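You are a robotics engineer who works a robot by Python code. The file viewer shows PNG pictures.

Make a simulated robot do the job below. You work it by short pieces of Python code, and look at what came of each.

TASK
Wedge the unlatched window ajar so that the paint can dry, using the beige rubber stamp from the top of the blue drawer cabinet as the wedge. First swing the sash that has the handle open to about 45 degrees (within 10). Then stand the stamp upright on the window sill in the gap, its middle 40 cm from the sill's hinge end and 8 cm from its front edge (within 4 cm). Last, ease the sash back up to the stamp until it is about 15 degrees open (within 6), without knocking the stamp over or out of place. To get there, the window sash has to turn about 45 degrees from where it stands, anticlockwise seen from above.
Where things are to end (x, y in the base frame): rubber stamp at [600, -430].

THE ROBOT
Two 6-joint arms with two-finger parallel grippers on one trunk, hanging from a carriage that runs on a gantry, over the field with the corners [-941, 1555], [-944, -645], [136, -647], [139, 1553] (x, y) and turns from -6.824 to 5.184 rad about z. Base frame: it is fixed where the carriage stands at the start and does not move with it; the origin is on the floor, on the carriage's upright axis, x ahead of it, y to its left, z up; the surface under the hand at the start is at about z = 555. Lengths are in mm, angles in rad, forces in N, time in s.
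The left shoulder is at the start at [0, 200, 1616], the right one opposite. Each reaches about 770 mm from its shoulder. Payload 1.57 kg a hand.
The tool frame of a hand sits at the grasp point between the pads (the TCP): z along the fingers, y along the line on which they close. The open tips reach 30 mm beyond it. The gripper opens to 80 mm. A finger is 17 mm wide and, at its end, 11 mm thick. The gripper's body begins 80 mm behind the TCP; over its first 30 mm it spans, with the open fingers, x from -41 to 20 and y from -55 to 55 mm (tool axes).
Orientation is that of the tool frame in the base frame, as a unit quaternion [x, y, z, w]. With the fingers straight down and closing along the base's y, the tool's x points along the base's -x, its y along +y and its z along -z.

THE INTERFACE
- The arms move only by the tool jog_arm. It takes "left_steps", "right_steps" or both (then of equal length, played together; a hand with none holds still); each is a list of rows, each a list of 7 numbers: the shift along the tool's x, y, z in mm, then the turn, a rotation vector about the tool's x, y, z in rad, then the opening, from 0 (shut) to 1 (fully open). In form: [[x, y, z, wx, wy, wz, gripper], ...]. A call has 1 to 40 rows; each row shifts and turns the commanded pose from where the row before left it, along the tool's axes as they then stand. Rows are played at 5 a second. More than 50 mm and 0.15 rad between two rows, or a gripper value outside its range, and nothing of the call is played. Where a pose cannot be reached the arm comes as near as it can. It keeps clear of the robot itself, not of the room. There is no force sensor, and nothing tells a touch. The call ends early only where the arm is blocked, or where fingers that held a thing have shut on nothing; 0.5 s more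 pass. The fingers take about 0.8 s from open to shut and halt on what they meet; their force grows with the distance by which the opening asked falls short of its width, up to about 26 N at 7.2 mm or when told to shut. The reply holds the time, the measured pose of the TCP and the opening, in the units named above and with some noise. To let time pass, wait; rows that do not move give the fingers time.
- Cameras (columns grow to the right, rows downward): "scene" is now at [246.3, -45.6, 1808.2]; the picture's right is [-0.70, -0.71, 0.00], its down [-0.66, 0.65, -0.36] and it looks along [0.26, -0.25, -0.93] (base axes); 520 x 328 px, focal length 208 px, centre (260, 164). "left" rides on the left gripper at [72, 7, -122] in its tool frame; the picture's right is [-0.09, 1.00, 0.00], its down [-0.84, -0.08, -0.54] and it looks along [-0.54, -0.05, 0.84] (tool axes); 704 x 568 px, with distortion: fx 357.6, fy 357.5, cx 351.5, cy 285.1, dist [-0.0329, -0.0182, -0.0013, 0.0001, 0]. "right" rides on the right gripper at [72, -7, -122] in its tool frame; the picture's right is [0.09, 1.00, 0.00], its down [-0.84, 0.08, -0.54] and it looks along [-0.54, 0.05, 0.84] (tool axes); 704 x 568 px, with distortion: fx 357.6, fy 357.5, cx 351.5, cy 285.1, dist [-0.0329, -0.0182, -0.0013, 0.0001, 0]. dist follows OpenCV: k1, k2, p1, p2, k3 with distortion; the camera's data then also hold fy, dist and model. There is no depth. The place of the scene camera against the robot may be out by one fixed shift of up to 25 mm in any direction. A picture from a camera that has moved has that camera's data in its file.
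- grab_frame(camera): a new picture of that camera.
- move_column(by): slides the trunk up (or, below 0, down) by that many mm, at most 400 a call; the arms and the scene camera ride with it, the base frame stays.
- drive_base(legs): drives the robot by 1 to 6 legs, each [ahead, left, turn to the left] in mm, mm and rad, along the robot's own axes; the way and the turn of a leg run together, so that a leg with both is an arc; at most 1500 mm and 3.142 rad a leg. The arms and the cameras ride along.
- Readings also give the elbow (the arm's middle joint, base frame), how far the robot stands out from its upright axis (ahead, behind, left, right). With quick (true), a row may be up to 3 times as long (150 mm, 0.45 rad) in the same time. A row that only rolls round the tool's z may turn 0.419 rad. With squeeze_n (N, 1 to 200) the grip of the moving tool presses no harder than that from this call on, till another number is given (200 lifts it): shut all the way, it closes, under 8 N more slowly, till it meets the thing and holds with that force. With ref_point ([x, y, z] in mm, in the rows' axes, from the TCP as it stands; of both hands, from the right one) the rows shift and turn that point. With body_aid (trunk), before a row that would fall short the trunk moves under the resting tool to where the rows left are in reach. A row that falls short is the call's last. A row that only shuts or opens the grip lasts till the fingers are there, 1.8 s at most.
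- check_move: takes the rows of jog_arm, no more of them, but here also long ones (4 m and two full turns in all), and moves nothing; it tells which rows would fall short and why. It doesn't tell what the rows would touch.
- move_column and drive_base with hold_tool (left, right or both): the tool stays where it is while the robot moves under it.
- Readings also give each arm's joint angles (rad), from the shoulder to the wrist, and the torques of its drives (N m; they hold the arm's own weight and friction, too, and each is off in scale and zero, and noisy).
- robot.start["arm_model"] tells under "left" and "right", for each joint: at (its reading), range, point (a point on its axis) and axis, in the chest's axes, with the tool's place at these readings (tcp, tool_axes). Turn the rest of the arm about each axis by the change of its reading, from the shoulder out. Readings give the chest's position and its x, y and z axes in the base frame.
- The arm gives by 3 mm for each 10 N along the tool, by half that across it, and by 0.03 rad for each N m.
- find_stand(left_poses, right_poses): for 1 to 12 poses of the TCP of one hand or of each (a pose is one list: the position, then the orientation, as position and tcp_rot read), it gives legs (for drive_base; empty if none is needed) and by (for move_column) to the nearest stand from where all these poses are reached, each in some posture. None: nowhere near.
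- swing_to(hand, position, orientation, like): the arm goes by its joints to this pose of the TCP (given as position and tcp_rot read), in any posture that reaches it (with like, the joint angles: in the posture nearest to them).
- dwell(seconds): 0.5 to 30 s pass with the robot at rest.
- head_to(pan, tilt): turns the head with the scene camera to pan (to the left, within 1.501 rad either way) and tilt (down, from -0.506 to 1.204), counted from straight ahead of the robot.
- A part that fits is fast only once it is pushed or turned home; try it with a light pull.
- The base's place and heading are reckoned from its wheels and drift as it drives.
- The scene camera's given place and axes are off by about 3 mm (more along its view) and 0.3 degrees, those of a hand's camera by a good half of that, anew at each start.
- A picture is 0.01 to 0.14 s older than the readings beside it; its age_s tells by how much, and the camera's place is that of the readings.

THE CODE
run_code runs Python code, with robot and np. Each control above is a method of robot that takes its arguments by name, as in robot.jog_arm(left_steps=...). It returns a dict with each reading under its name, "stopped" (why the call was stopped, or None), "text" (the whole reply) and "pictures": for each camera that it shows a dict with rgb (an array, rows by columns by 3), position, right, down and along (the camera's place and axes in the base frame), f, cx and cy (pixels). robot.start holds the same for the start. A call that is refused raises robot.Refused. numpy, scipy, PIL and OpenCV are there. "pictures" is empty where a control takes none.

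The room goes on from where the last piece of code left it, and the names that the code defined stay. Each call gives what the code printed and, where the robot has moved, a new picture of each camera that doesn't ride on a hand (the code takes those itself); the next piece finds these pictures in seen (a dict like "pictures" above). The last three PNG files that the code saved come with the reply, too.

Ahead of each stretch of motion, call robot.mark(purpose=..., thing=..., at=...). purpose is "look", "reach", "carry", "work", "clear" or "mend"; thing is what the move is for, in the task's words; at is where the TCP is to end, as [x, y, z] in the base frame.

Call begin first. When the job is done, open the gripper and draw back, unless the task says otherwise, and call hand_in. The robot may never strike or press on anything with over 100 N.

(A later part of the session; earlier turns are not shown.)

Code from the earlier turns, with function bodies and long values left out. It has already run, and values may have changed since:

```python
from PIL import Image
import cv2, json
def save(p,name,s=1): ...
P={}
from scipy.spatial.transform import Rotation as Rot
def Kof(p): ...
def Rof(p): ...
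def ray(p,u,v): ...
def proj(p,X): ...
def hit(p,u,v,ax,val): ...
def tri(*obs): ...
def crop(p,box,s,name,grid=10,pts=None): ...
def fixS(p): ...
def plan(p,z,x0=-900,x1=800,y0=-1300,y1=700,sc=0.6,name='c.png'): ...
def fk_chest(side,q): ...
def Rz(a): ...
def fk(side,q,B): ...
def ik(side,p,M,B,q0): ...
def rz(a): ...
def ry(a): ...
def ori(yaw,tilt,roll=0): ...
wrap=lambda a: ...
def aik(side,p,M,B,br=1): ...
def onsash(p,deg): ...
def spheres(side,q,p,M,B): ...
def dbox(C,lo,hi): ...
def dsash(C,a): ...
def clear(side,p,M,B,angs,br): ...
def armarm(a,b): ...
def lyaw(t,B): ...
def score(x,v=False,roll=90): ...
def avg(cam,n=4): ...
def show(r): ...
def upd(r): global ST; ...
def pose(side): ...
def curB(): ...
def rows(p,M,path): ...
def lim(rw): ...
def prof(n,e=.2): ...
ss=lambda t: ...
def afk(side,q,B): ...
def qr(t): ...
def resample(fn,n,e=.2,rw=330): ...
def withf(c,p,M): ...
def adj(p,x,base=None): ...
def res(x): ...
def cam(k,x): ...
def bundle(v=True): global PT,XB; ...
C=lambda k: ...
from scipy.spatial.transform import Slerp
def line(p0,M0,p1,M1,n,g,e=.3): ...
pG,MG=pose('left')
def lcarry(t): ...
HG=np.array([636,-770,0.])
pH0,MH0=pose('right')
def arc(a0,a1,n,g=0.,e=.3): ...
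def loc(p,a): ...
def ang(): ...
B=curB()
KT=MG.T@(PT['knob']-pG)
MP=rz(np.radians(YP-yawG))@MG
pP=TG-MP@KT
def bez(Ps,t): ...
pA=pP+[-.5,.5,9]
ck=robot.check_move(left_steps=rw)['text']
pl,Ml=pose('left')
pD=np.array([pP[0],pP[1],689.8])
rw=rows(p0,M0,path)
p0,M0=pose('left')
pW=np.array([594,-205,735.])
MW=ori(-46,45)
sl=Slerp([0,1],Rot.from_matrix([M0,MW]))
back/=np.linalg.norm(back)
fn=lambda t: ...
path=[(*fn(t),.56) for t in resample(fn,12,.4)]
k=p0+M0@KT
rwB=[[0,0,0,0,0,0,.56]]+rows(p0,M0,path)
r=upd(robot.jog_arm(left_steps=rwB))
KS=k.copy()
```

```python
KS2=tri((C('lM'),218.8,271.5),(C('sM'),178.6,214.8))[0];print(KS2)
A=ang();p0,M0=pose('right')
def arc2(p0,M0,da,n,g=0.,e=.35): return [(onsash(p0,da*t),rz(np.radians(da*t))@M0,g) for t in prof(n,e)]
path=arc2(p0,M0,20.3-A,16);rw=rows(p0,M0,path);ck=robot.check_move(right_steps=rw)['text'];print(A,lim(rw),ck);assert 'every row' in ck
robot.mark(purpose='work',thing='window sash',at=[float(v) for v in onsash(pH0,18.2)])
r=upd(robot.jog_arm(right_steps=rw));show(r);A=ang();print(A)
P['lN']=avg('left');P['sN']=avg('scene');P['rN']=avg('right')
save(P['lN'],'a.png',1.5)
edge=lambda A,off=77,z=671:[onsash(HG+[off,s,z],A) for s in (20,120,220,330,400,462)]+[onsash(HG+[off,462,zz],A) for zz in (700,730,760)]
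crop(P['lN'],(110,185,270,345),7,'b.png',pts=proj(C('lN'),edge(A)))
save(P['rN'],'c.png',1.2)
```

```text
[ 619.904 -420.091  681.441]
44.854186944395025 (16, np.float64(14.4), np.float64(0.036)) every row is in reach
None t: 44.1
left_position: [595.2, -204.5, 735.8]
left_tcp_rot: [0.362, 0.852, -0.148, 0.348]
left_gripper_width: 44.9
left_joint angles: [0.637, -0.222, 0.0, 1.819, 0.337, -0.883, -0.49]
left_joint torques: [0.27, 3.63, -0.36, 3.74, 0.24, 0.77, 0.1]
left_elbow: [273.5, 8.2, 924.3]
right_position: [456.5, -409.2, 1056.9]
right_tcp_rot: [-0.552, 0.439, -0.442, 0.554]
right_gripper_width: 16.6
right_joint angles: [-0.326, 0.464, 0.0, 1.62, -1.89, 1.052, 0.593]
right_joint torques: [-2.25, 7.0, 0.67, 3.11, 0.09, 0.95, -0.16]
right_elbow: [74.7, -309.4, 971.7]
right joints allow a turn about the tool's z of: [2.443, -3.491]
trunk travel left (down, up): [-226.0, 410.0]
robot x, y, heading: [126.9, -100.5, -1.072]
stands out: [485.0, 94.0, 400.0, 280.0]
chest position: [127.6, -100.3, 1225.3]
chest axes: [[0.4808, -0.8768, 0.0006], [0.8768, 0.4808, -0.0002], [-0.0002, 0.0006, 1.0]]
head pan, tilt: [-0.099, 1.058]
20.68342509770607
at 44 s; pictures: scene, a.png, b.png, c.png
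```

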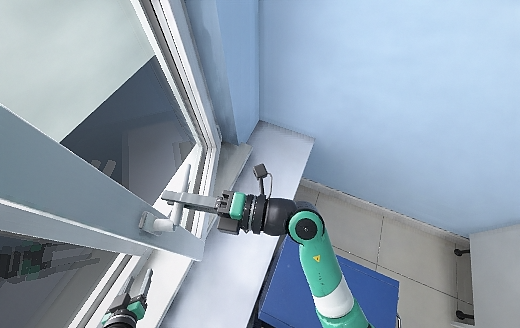

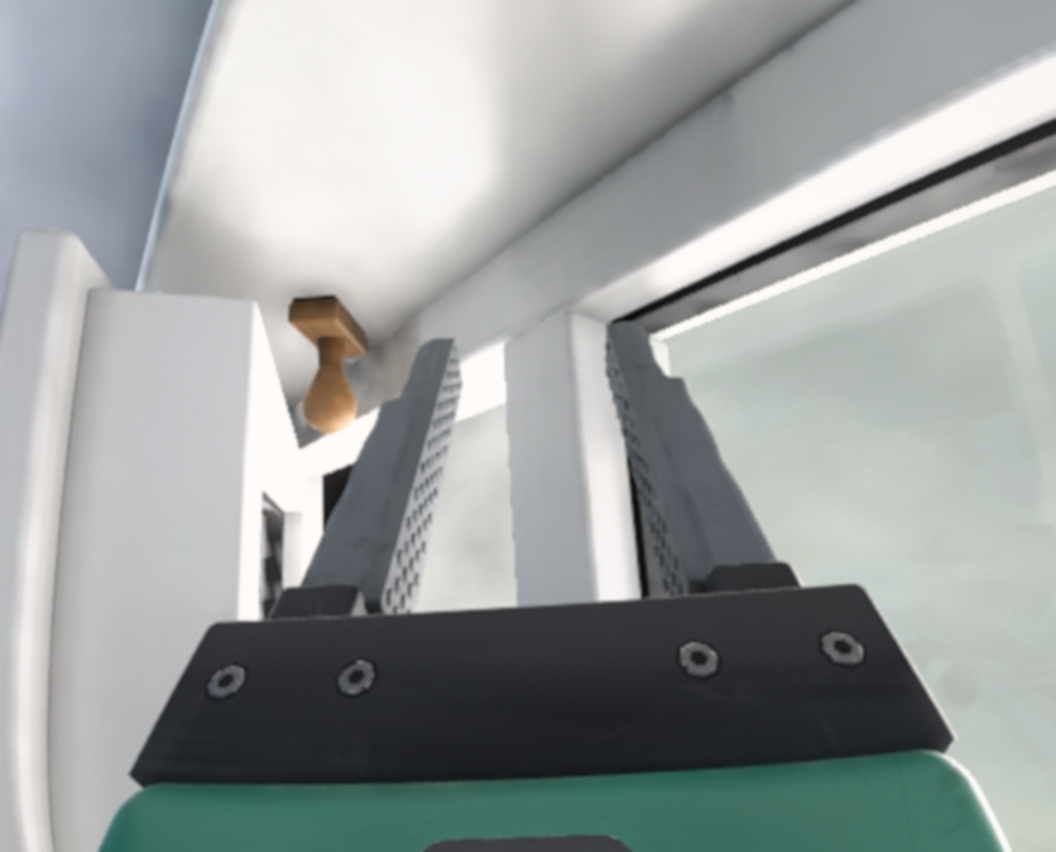

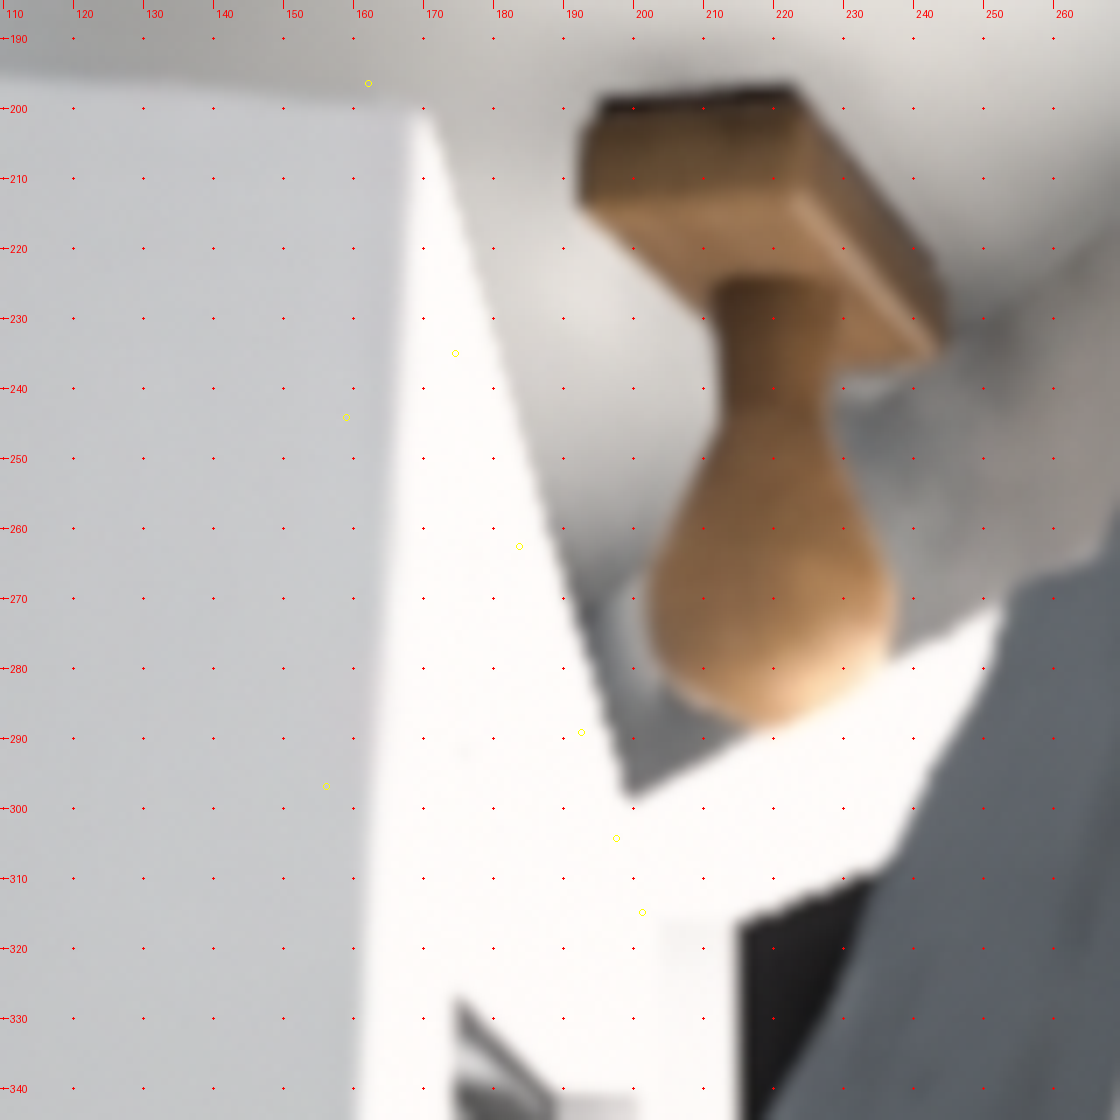

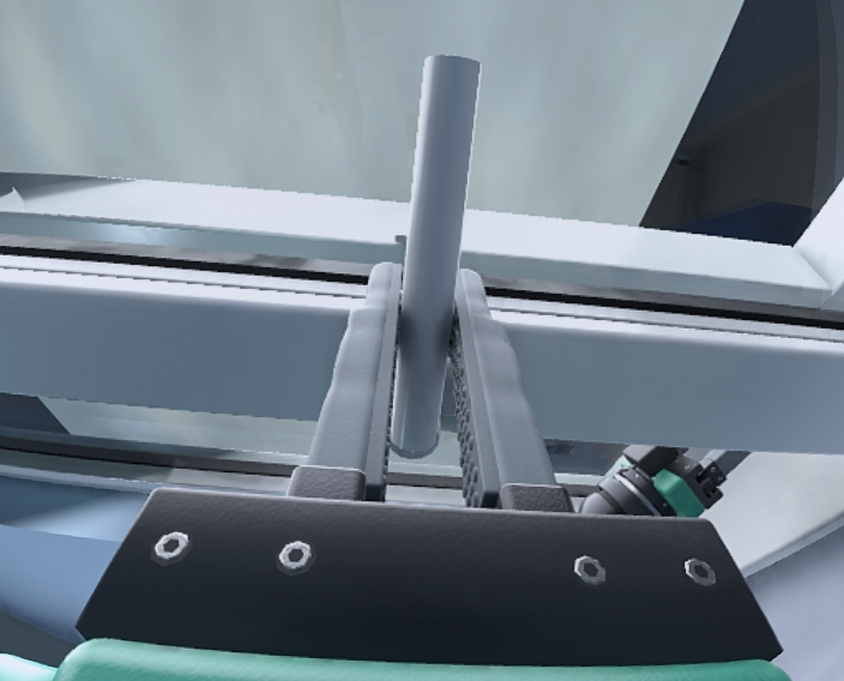

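```python
c=C('lN')
kn=tri((c,219.5,272),(C('sM'),178.6,214.8))[0];print('knob',kn,loc(kn,A))
for z in (669,671,673,675):
    print(z,[loc(hit(c,u,v,2,z),A).round(1) for u,v in [(171,200.3),(181.5,237),(190.5,268),(199,298)]])
print('inner corner',[loc(hit(C('sN'),201,261.5,2,660),A)],loc(hit(c,14,153.5,2,660),A))
crop(P['sN'],(130,150,260,280),8,'a.png',pts=proj(C('sN'),[onsash(PT[k],A) for k in ('sashBL','rose','tip','gasketR')]))
```

```text
knob [ 620.133 -420.29   680.058] [108.674 332.774 680.058]
669 [array([ 80.7, 453.7, 669. ]), array([ 80.8, 391.3, 669. ]), array([ 81. , 305.4, 669. ]), array([ 80.8, 156.4, 669. ])]
671 [array([ 81.3, 457.9, 671. ]), array([ 81.4, 396.7, 671. ]), array([ 81.5, 312.4, 671. ]), array([ 81.4, 166.3, 671. ])]
673 [array([ 81.9, 462.1, 673. ]), array([ 82. , 402.1, 673. ]), array([ 82.1, 319.5, 673. ]), array([ 82. , 176.3, 673. ])]
675 [array([ 82.5, 466.3, 675. ]), array([ 82.6, 407.5, 675. ]), array([ 82.7, 326.5, 675. ]), array([ 82.6, 186.2, 675. ])]
inner corner [array([  5.477, 480.404, 660.   ])] [  7.911 476.762 660.   ]
at 44 s; pictures: a.png
```

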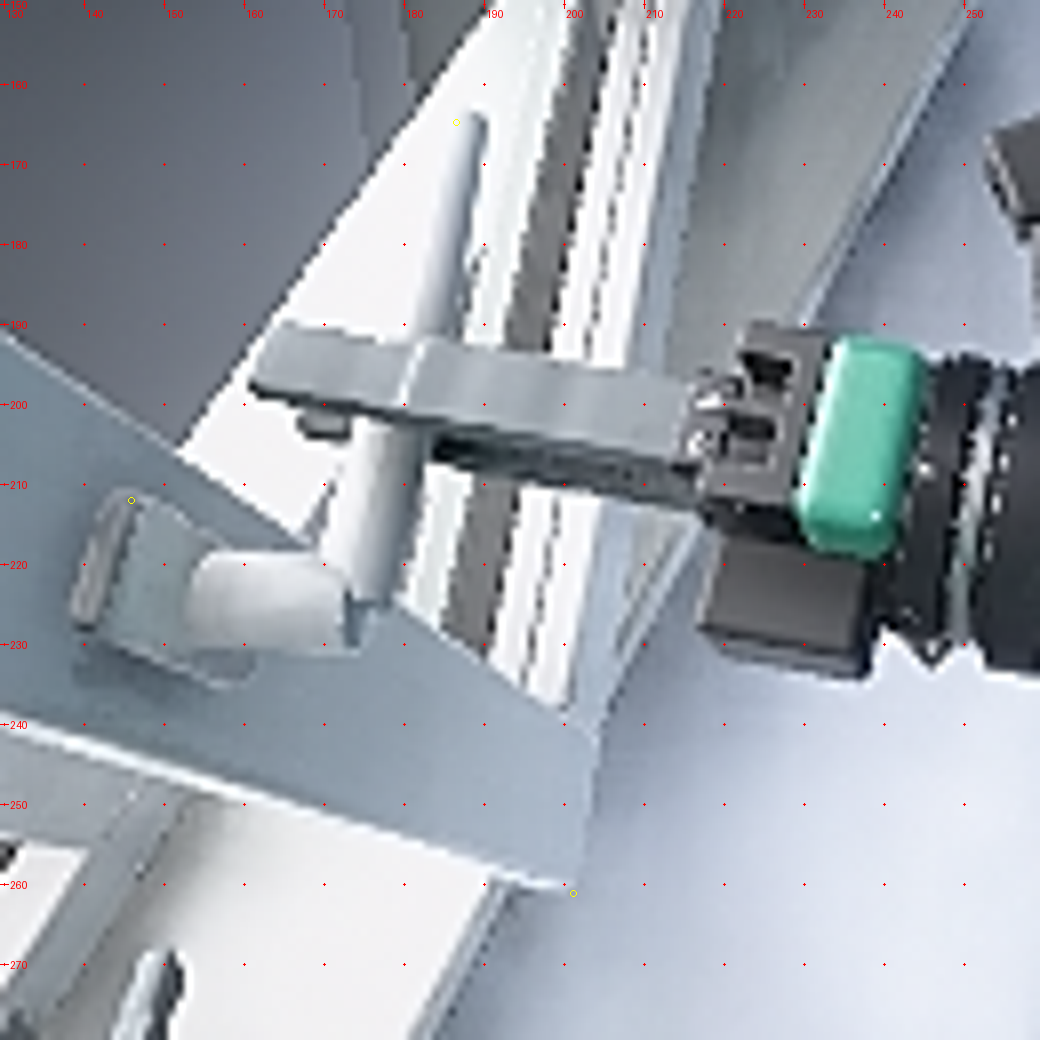

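```python
p0,M0=pose('right');path=arc2(p0,M0,-1.72,5,e=.5);rw=rows(p0,M0,path)
r=upd(robot.jog_arm(right_steps=rw));A=ang();print(r['stopped'],r['right_position'],A,r['right_joint torques'])
P['lO']=avg('left')
crop(P['lO'],(150,185,270,305),9,'b.png',pts=proj(C('lO'),edge(A,82,673)+[kn]))
print('gap',loc(kn,A)[0]-16-82)
```

```text
None [468.4, -403.0, 1057.4] 18.77785574916278 [-1.28, 6.84, 0.9, 3.54, -0.07, 0.44, -0.1]
gap -0.4511859432627858
at 45 s; pictures: scene, b.png
```

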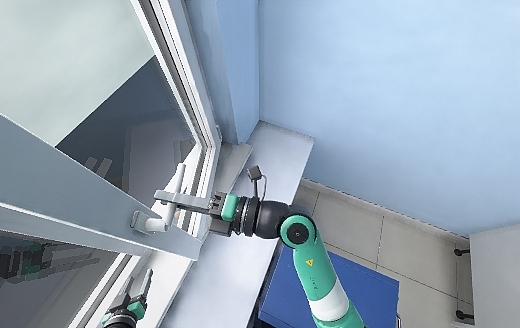

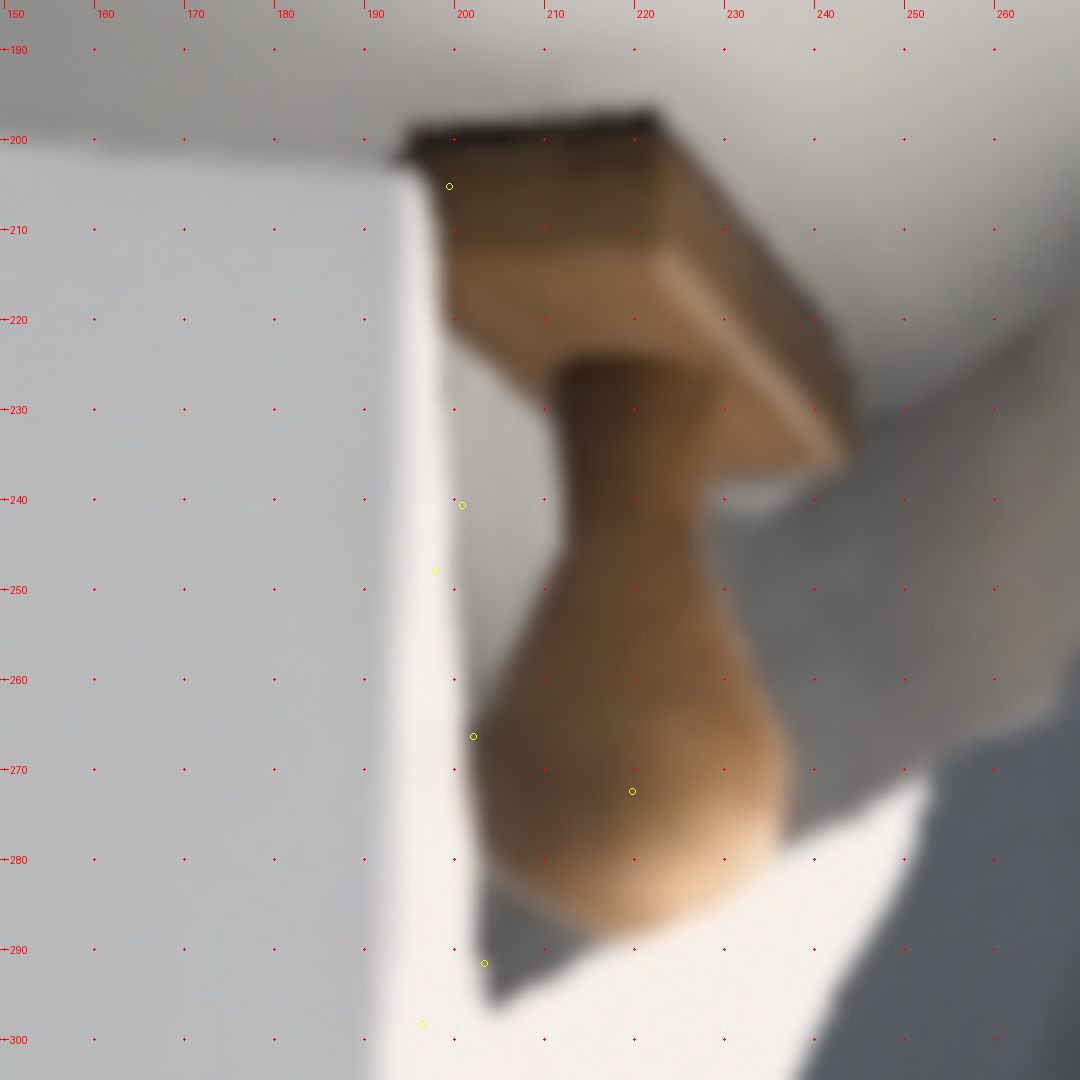

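```python
B=curB();p0,M0=pose('right');pE=p0-115*M0[:,2]
pathR=line(p0,M0,pE,M0,8,1.,.4)
pl,Ml=pose('left');pathL=line(pl,Ml,np.array([530,-140,775.]),ori(-36,57),8,1.,.4)
pathL=[(p,M,g) for (p,M,_),g in zip(pathL,[.56,.56,.65,.8,.9,1,1,1])]
ok=True
for a,b in zip(pathL,pathR):
    ca=withf(clear('left',a[0],a[1],B,[19],-1),a[0],a[1]);cb=withf(clear('right',b[0],b[1],B,[19],1),b[0],b[1])
    print(round(armarm(ca,cb)),round(ca['room']),round(ca['sash']),round(ca['m'],2),round(cb['room']),round(cb['m'],2))
    ok&=min(armarm(ca,cb),ca['room'],cb['room'],ca['sash'])>35 and min(ca['m'],cb['m'])>.05
rR=[[0,0,0,0,0,0,g] for g in (.4,.6,.8,1.)]+rows(p0,M0,pathR);rL=[[0,0,0,0,0,0,.56]]*4+rows(pl,Ml,pathL)
ck=robot.check_move(left_steps=rL,right_steps=rR)['text'];print(ck);assert ok and 'every row' in ck
robot.mark(purpose='clear',thing='handle of the window sash',at=[float(v) for v in pE])
r=upd(robot.jog_arm(left_steps=rL,right_steps=rR));show(r)
P['lP']=avg('left');P['sP']=avg('scene');P['rP']=avg('right')
crop(P['lP'],(0,60,300,330),4,'a.png',grid=20,pts=proj(C('lP'),edge(A,82,673)+[kn]))
crop(P['sP'],(120,140,260,280),7,'b.png',pts=proj(C('sP'),[onsash(PT[k],A) for k in ('sashBL','rose','tip','gasketR')]))
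save(P['rP'],'c.png',1.2)
```

```text
254 41 85 0.08 130 0.93
257 43 94 0.12 130 0.89
257 47 107 0.17 132 0.84
257 53 121 0.23 135 0.78
257 57 136 0.3 139 0.73
253 62 149 0.37 143 0.69
248 67 159 0.41 145 0.67
246 67 163 0.43 146 0.66
every row is in reach
None t: 49.7
left_position: [530.5, -139.9, 772.2]
left_tcp_rot: [0.271, 0.835, -0.149, 0.455]
left_gripper_width: 79.8
left_joint angles: [0.78, -0.618, 0.0, 2.051, 0.586, -0.541, -0.705]
left_joint torques: [-0.3, -0.53, -0.24, 3.59, 0.17, 0.88, 0.16]
left_elbow: [158.6, 39.0, 961.7]
right_position: [354.9, -424.1, 1054.8]
right_tcp_rot: [-0.546, 0.446, -0.449, 0.549]
right_gripper_width: 79.6
right_joint angles: [-0.091, 0.286, 0.0, 1.904, -1.803, 1.251, 0.653]
right_joint torques: [-0.1, 7.64, 0.65, 4.38, 0.59, -0.43, -0.05]
right_elbow: [14.2, -293.6, 944.9]
left joints allow a turn about the tool's z of: [2.269, -3.665]
right joints allow a turn about the tool's z of: [2.269, -3.665]
trunk travel left (down, up): [-226.0, 410.0]
robot x, y, heading: [126.9, -100.4, -1.072]
stands out: [446.0, 174.0, 395.0, 268.0]
chest position: [127.6, -101.2, 1226.5]
chest axes: [[0.4809, -0.8768, 0.0], [0.8768, 0.4809, 0.0], [0.0, 0.0, 1.0]]
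head pan, tilt: [-0.099, 1.058]
at 50 s; pictures: scene, a.png, b.png, c.png
```

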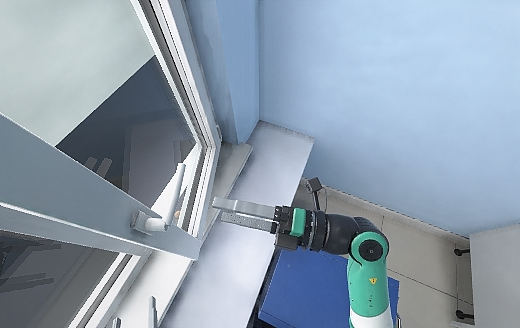

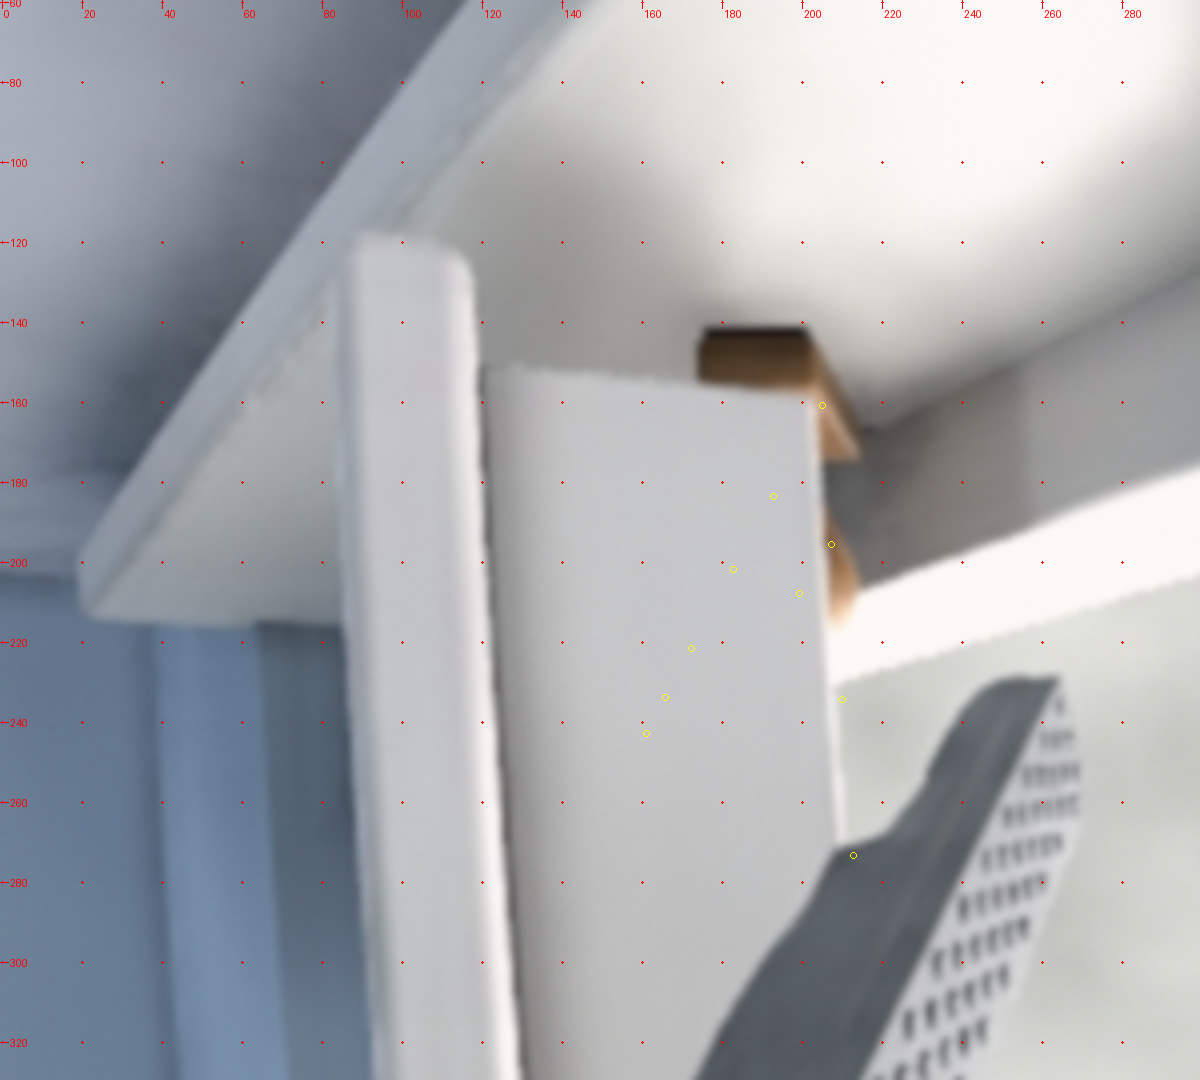

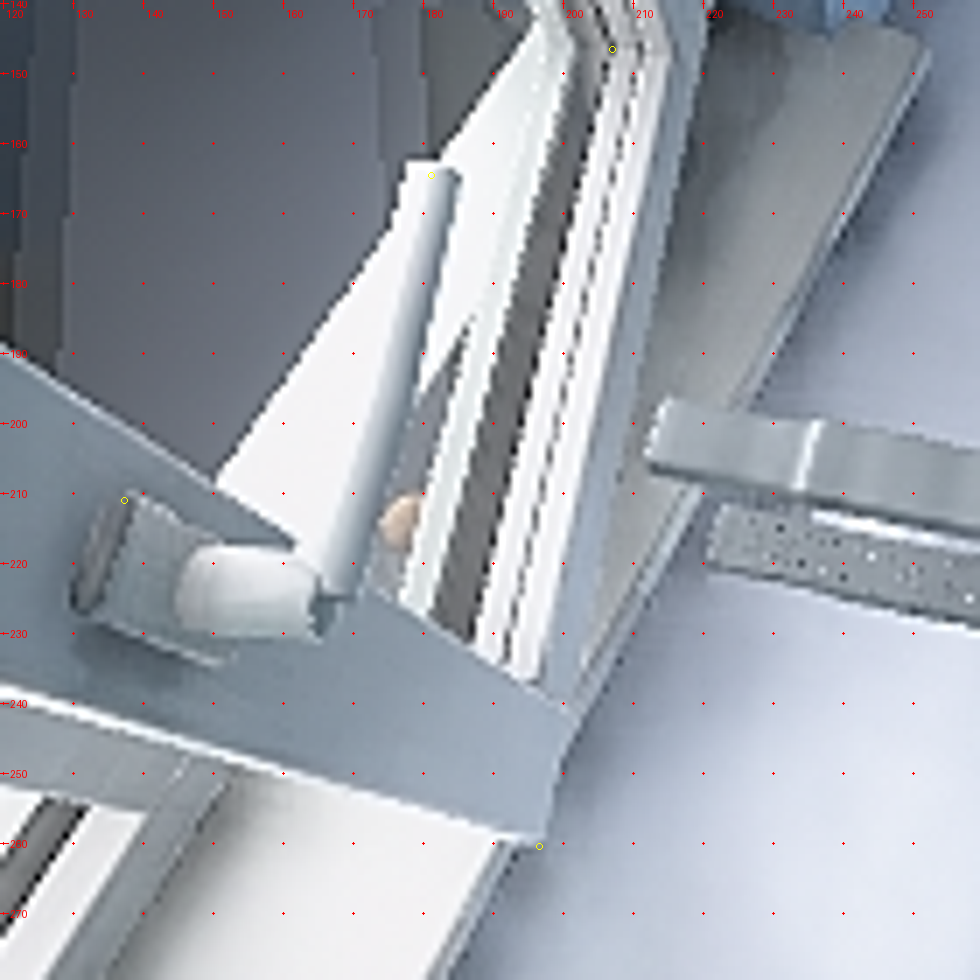

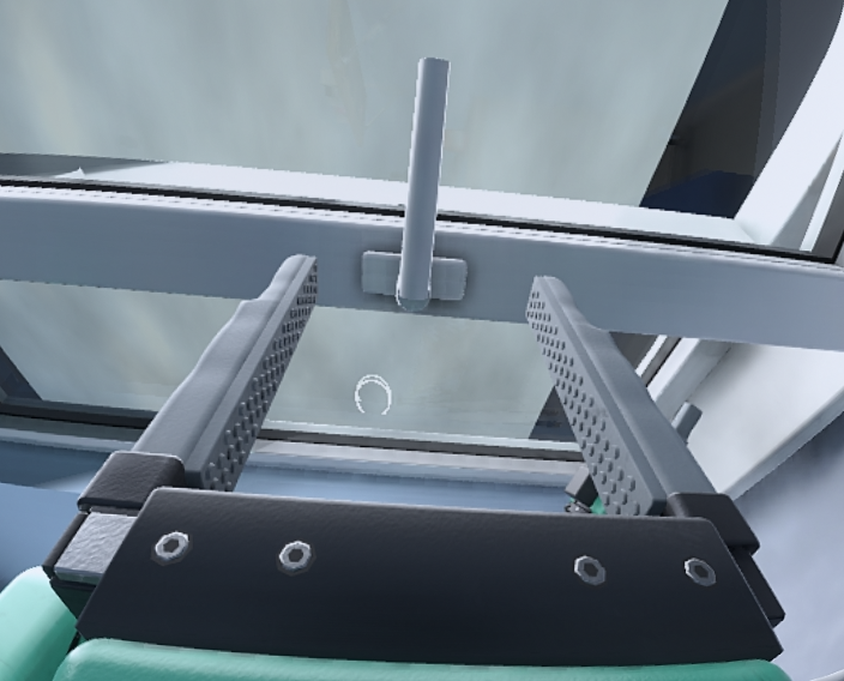

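```python
upd(robot.dwell(seconds=1.5))
P['lQ']=avg('left');P['rQ']=avg('right')
g=lambda p,b:cv2.cvtColor(p['rgb'].astype(np.uint8),cv2.COLOR_RGB2GRAY)[b[1]:b[3],b[0]:b[2]].astype(np.float32)
for a,b,bx in (('lP','lQ',(70,100,230,240)),('rP','rQ',(280,30,420,280))):
    W=np.eye(2,3,dtype=np.float32);cc,W=cv2.findTransformECC(g(P[a],bx),g(P[b],bx),W,cv2.MOTION_TRANSLATION);print(a,cc,W[:,2])
c=C('lQ');e=hit(c,87,117.5,2,660)-HG;b=PT['sashBL']-HG
print('angle',np.degrees(np.arctan2(e[1],e[0])-np.arctan2(b[1],b[0])),'stamp off',np.linalg.norm(kn[:2]-[600,-430]))
```

```text
lP 0.9928846313444744 [-0.374 -0.027]
rP 0.9997557653765139 [-0.053 -0.   ]
angle 18.467077858774793 stamp off 22.35190284237421
at 51 s; pictures: scene
```

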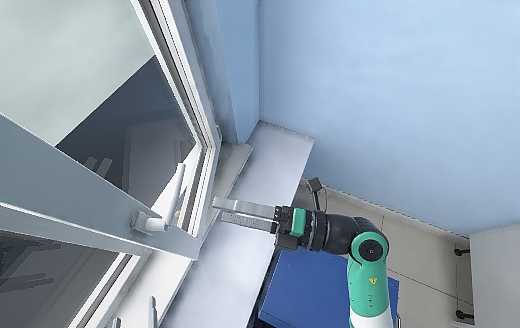

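Request:
hand_in()

```text
Handed in.
```

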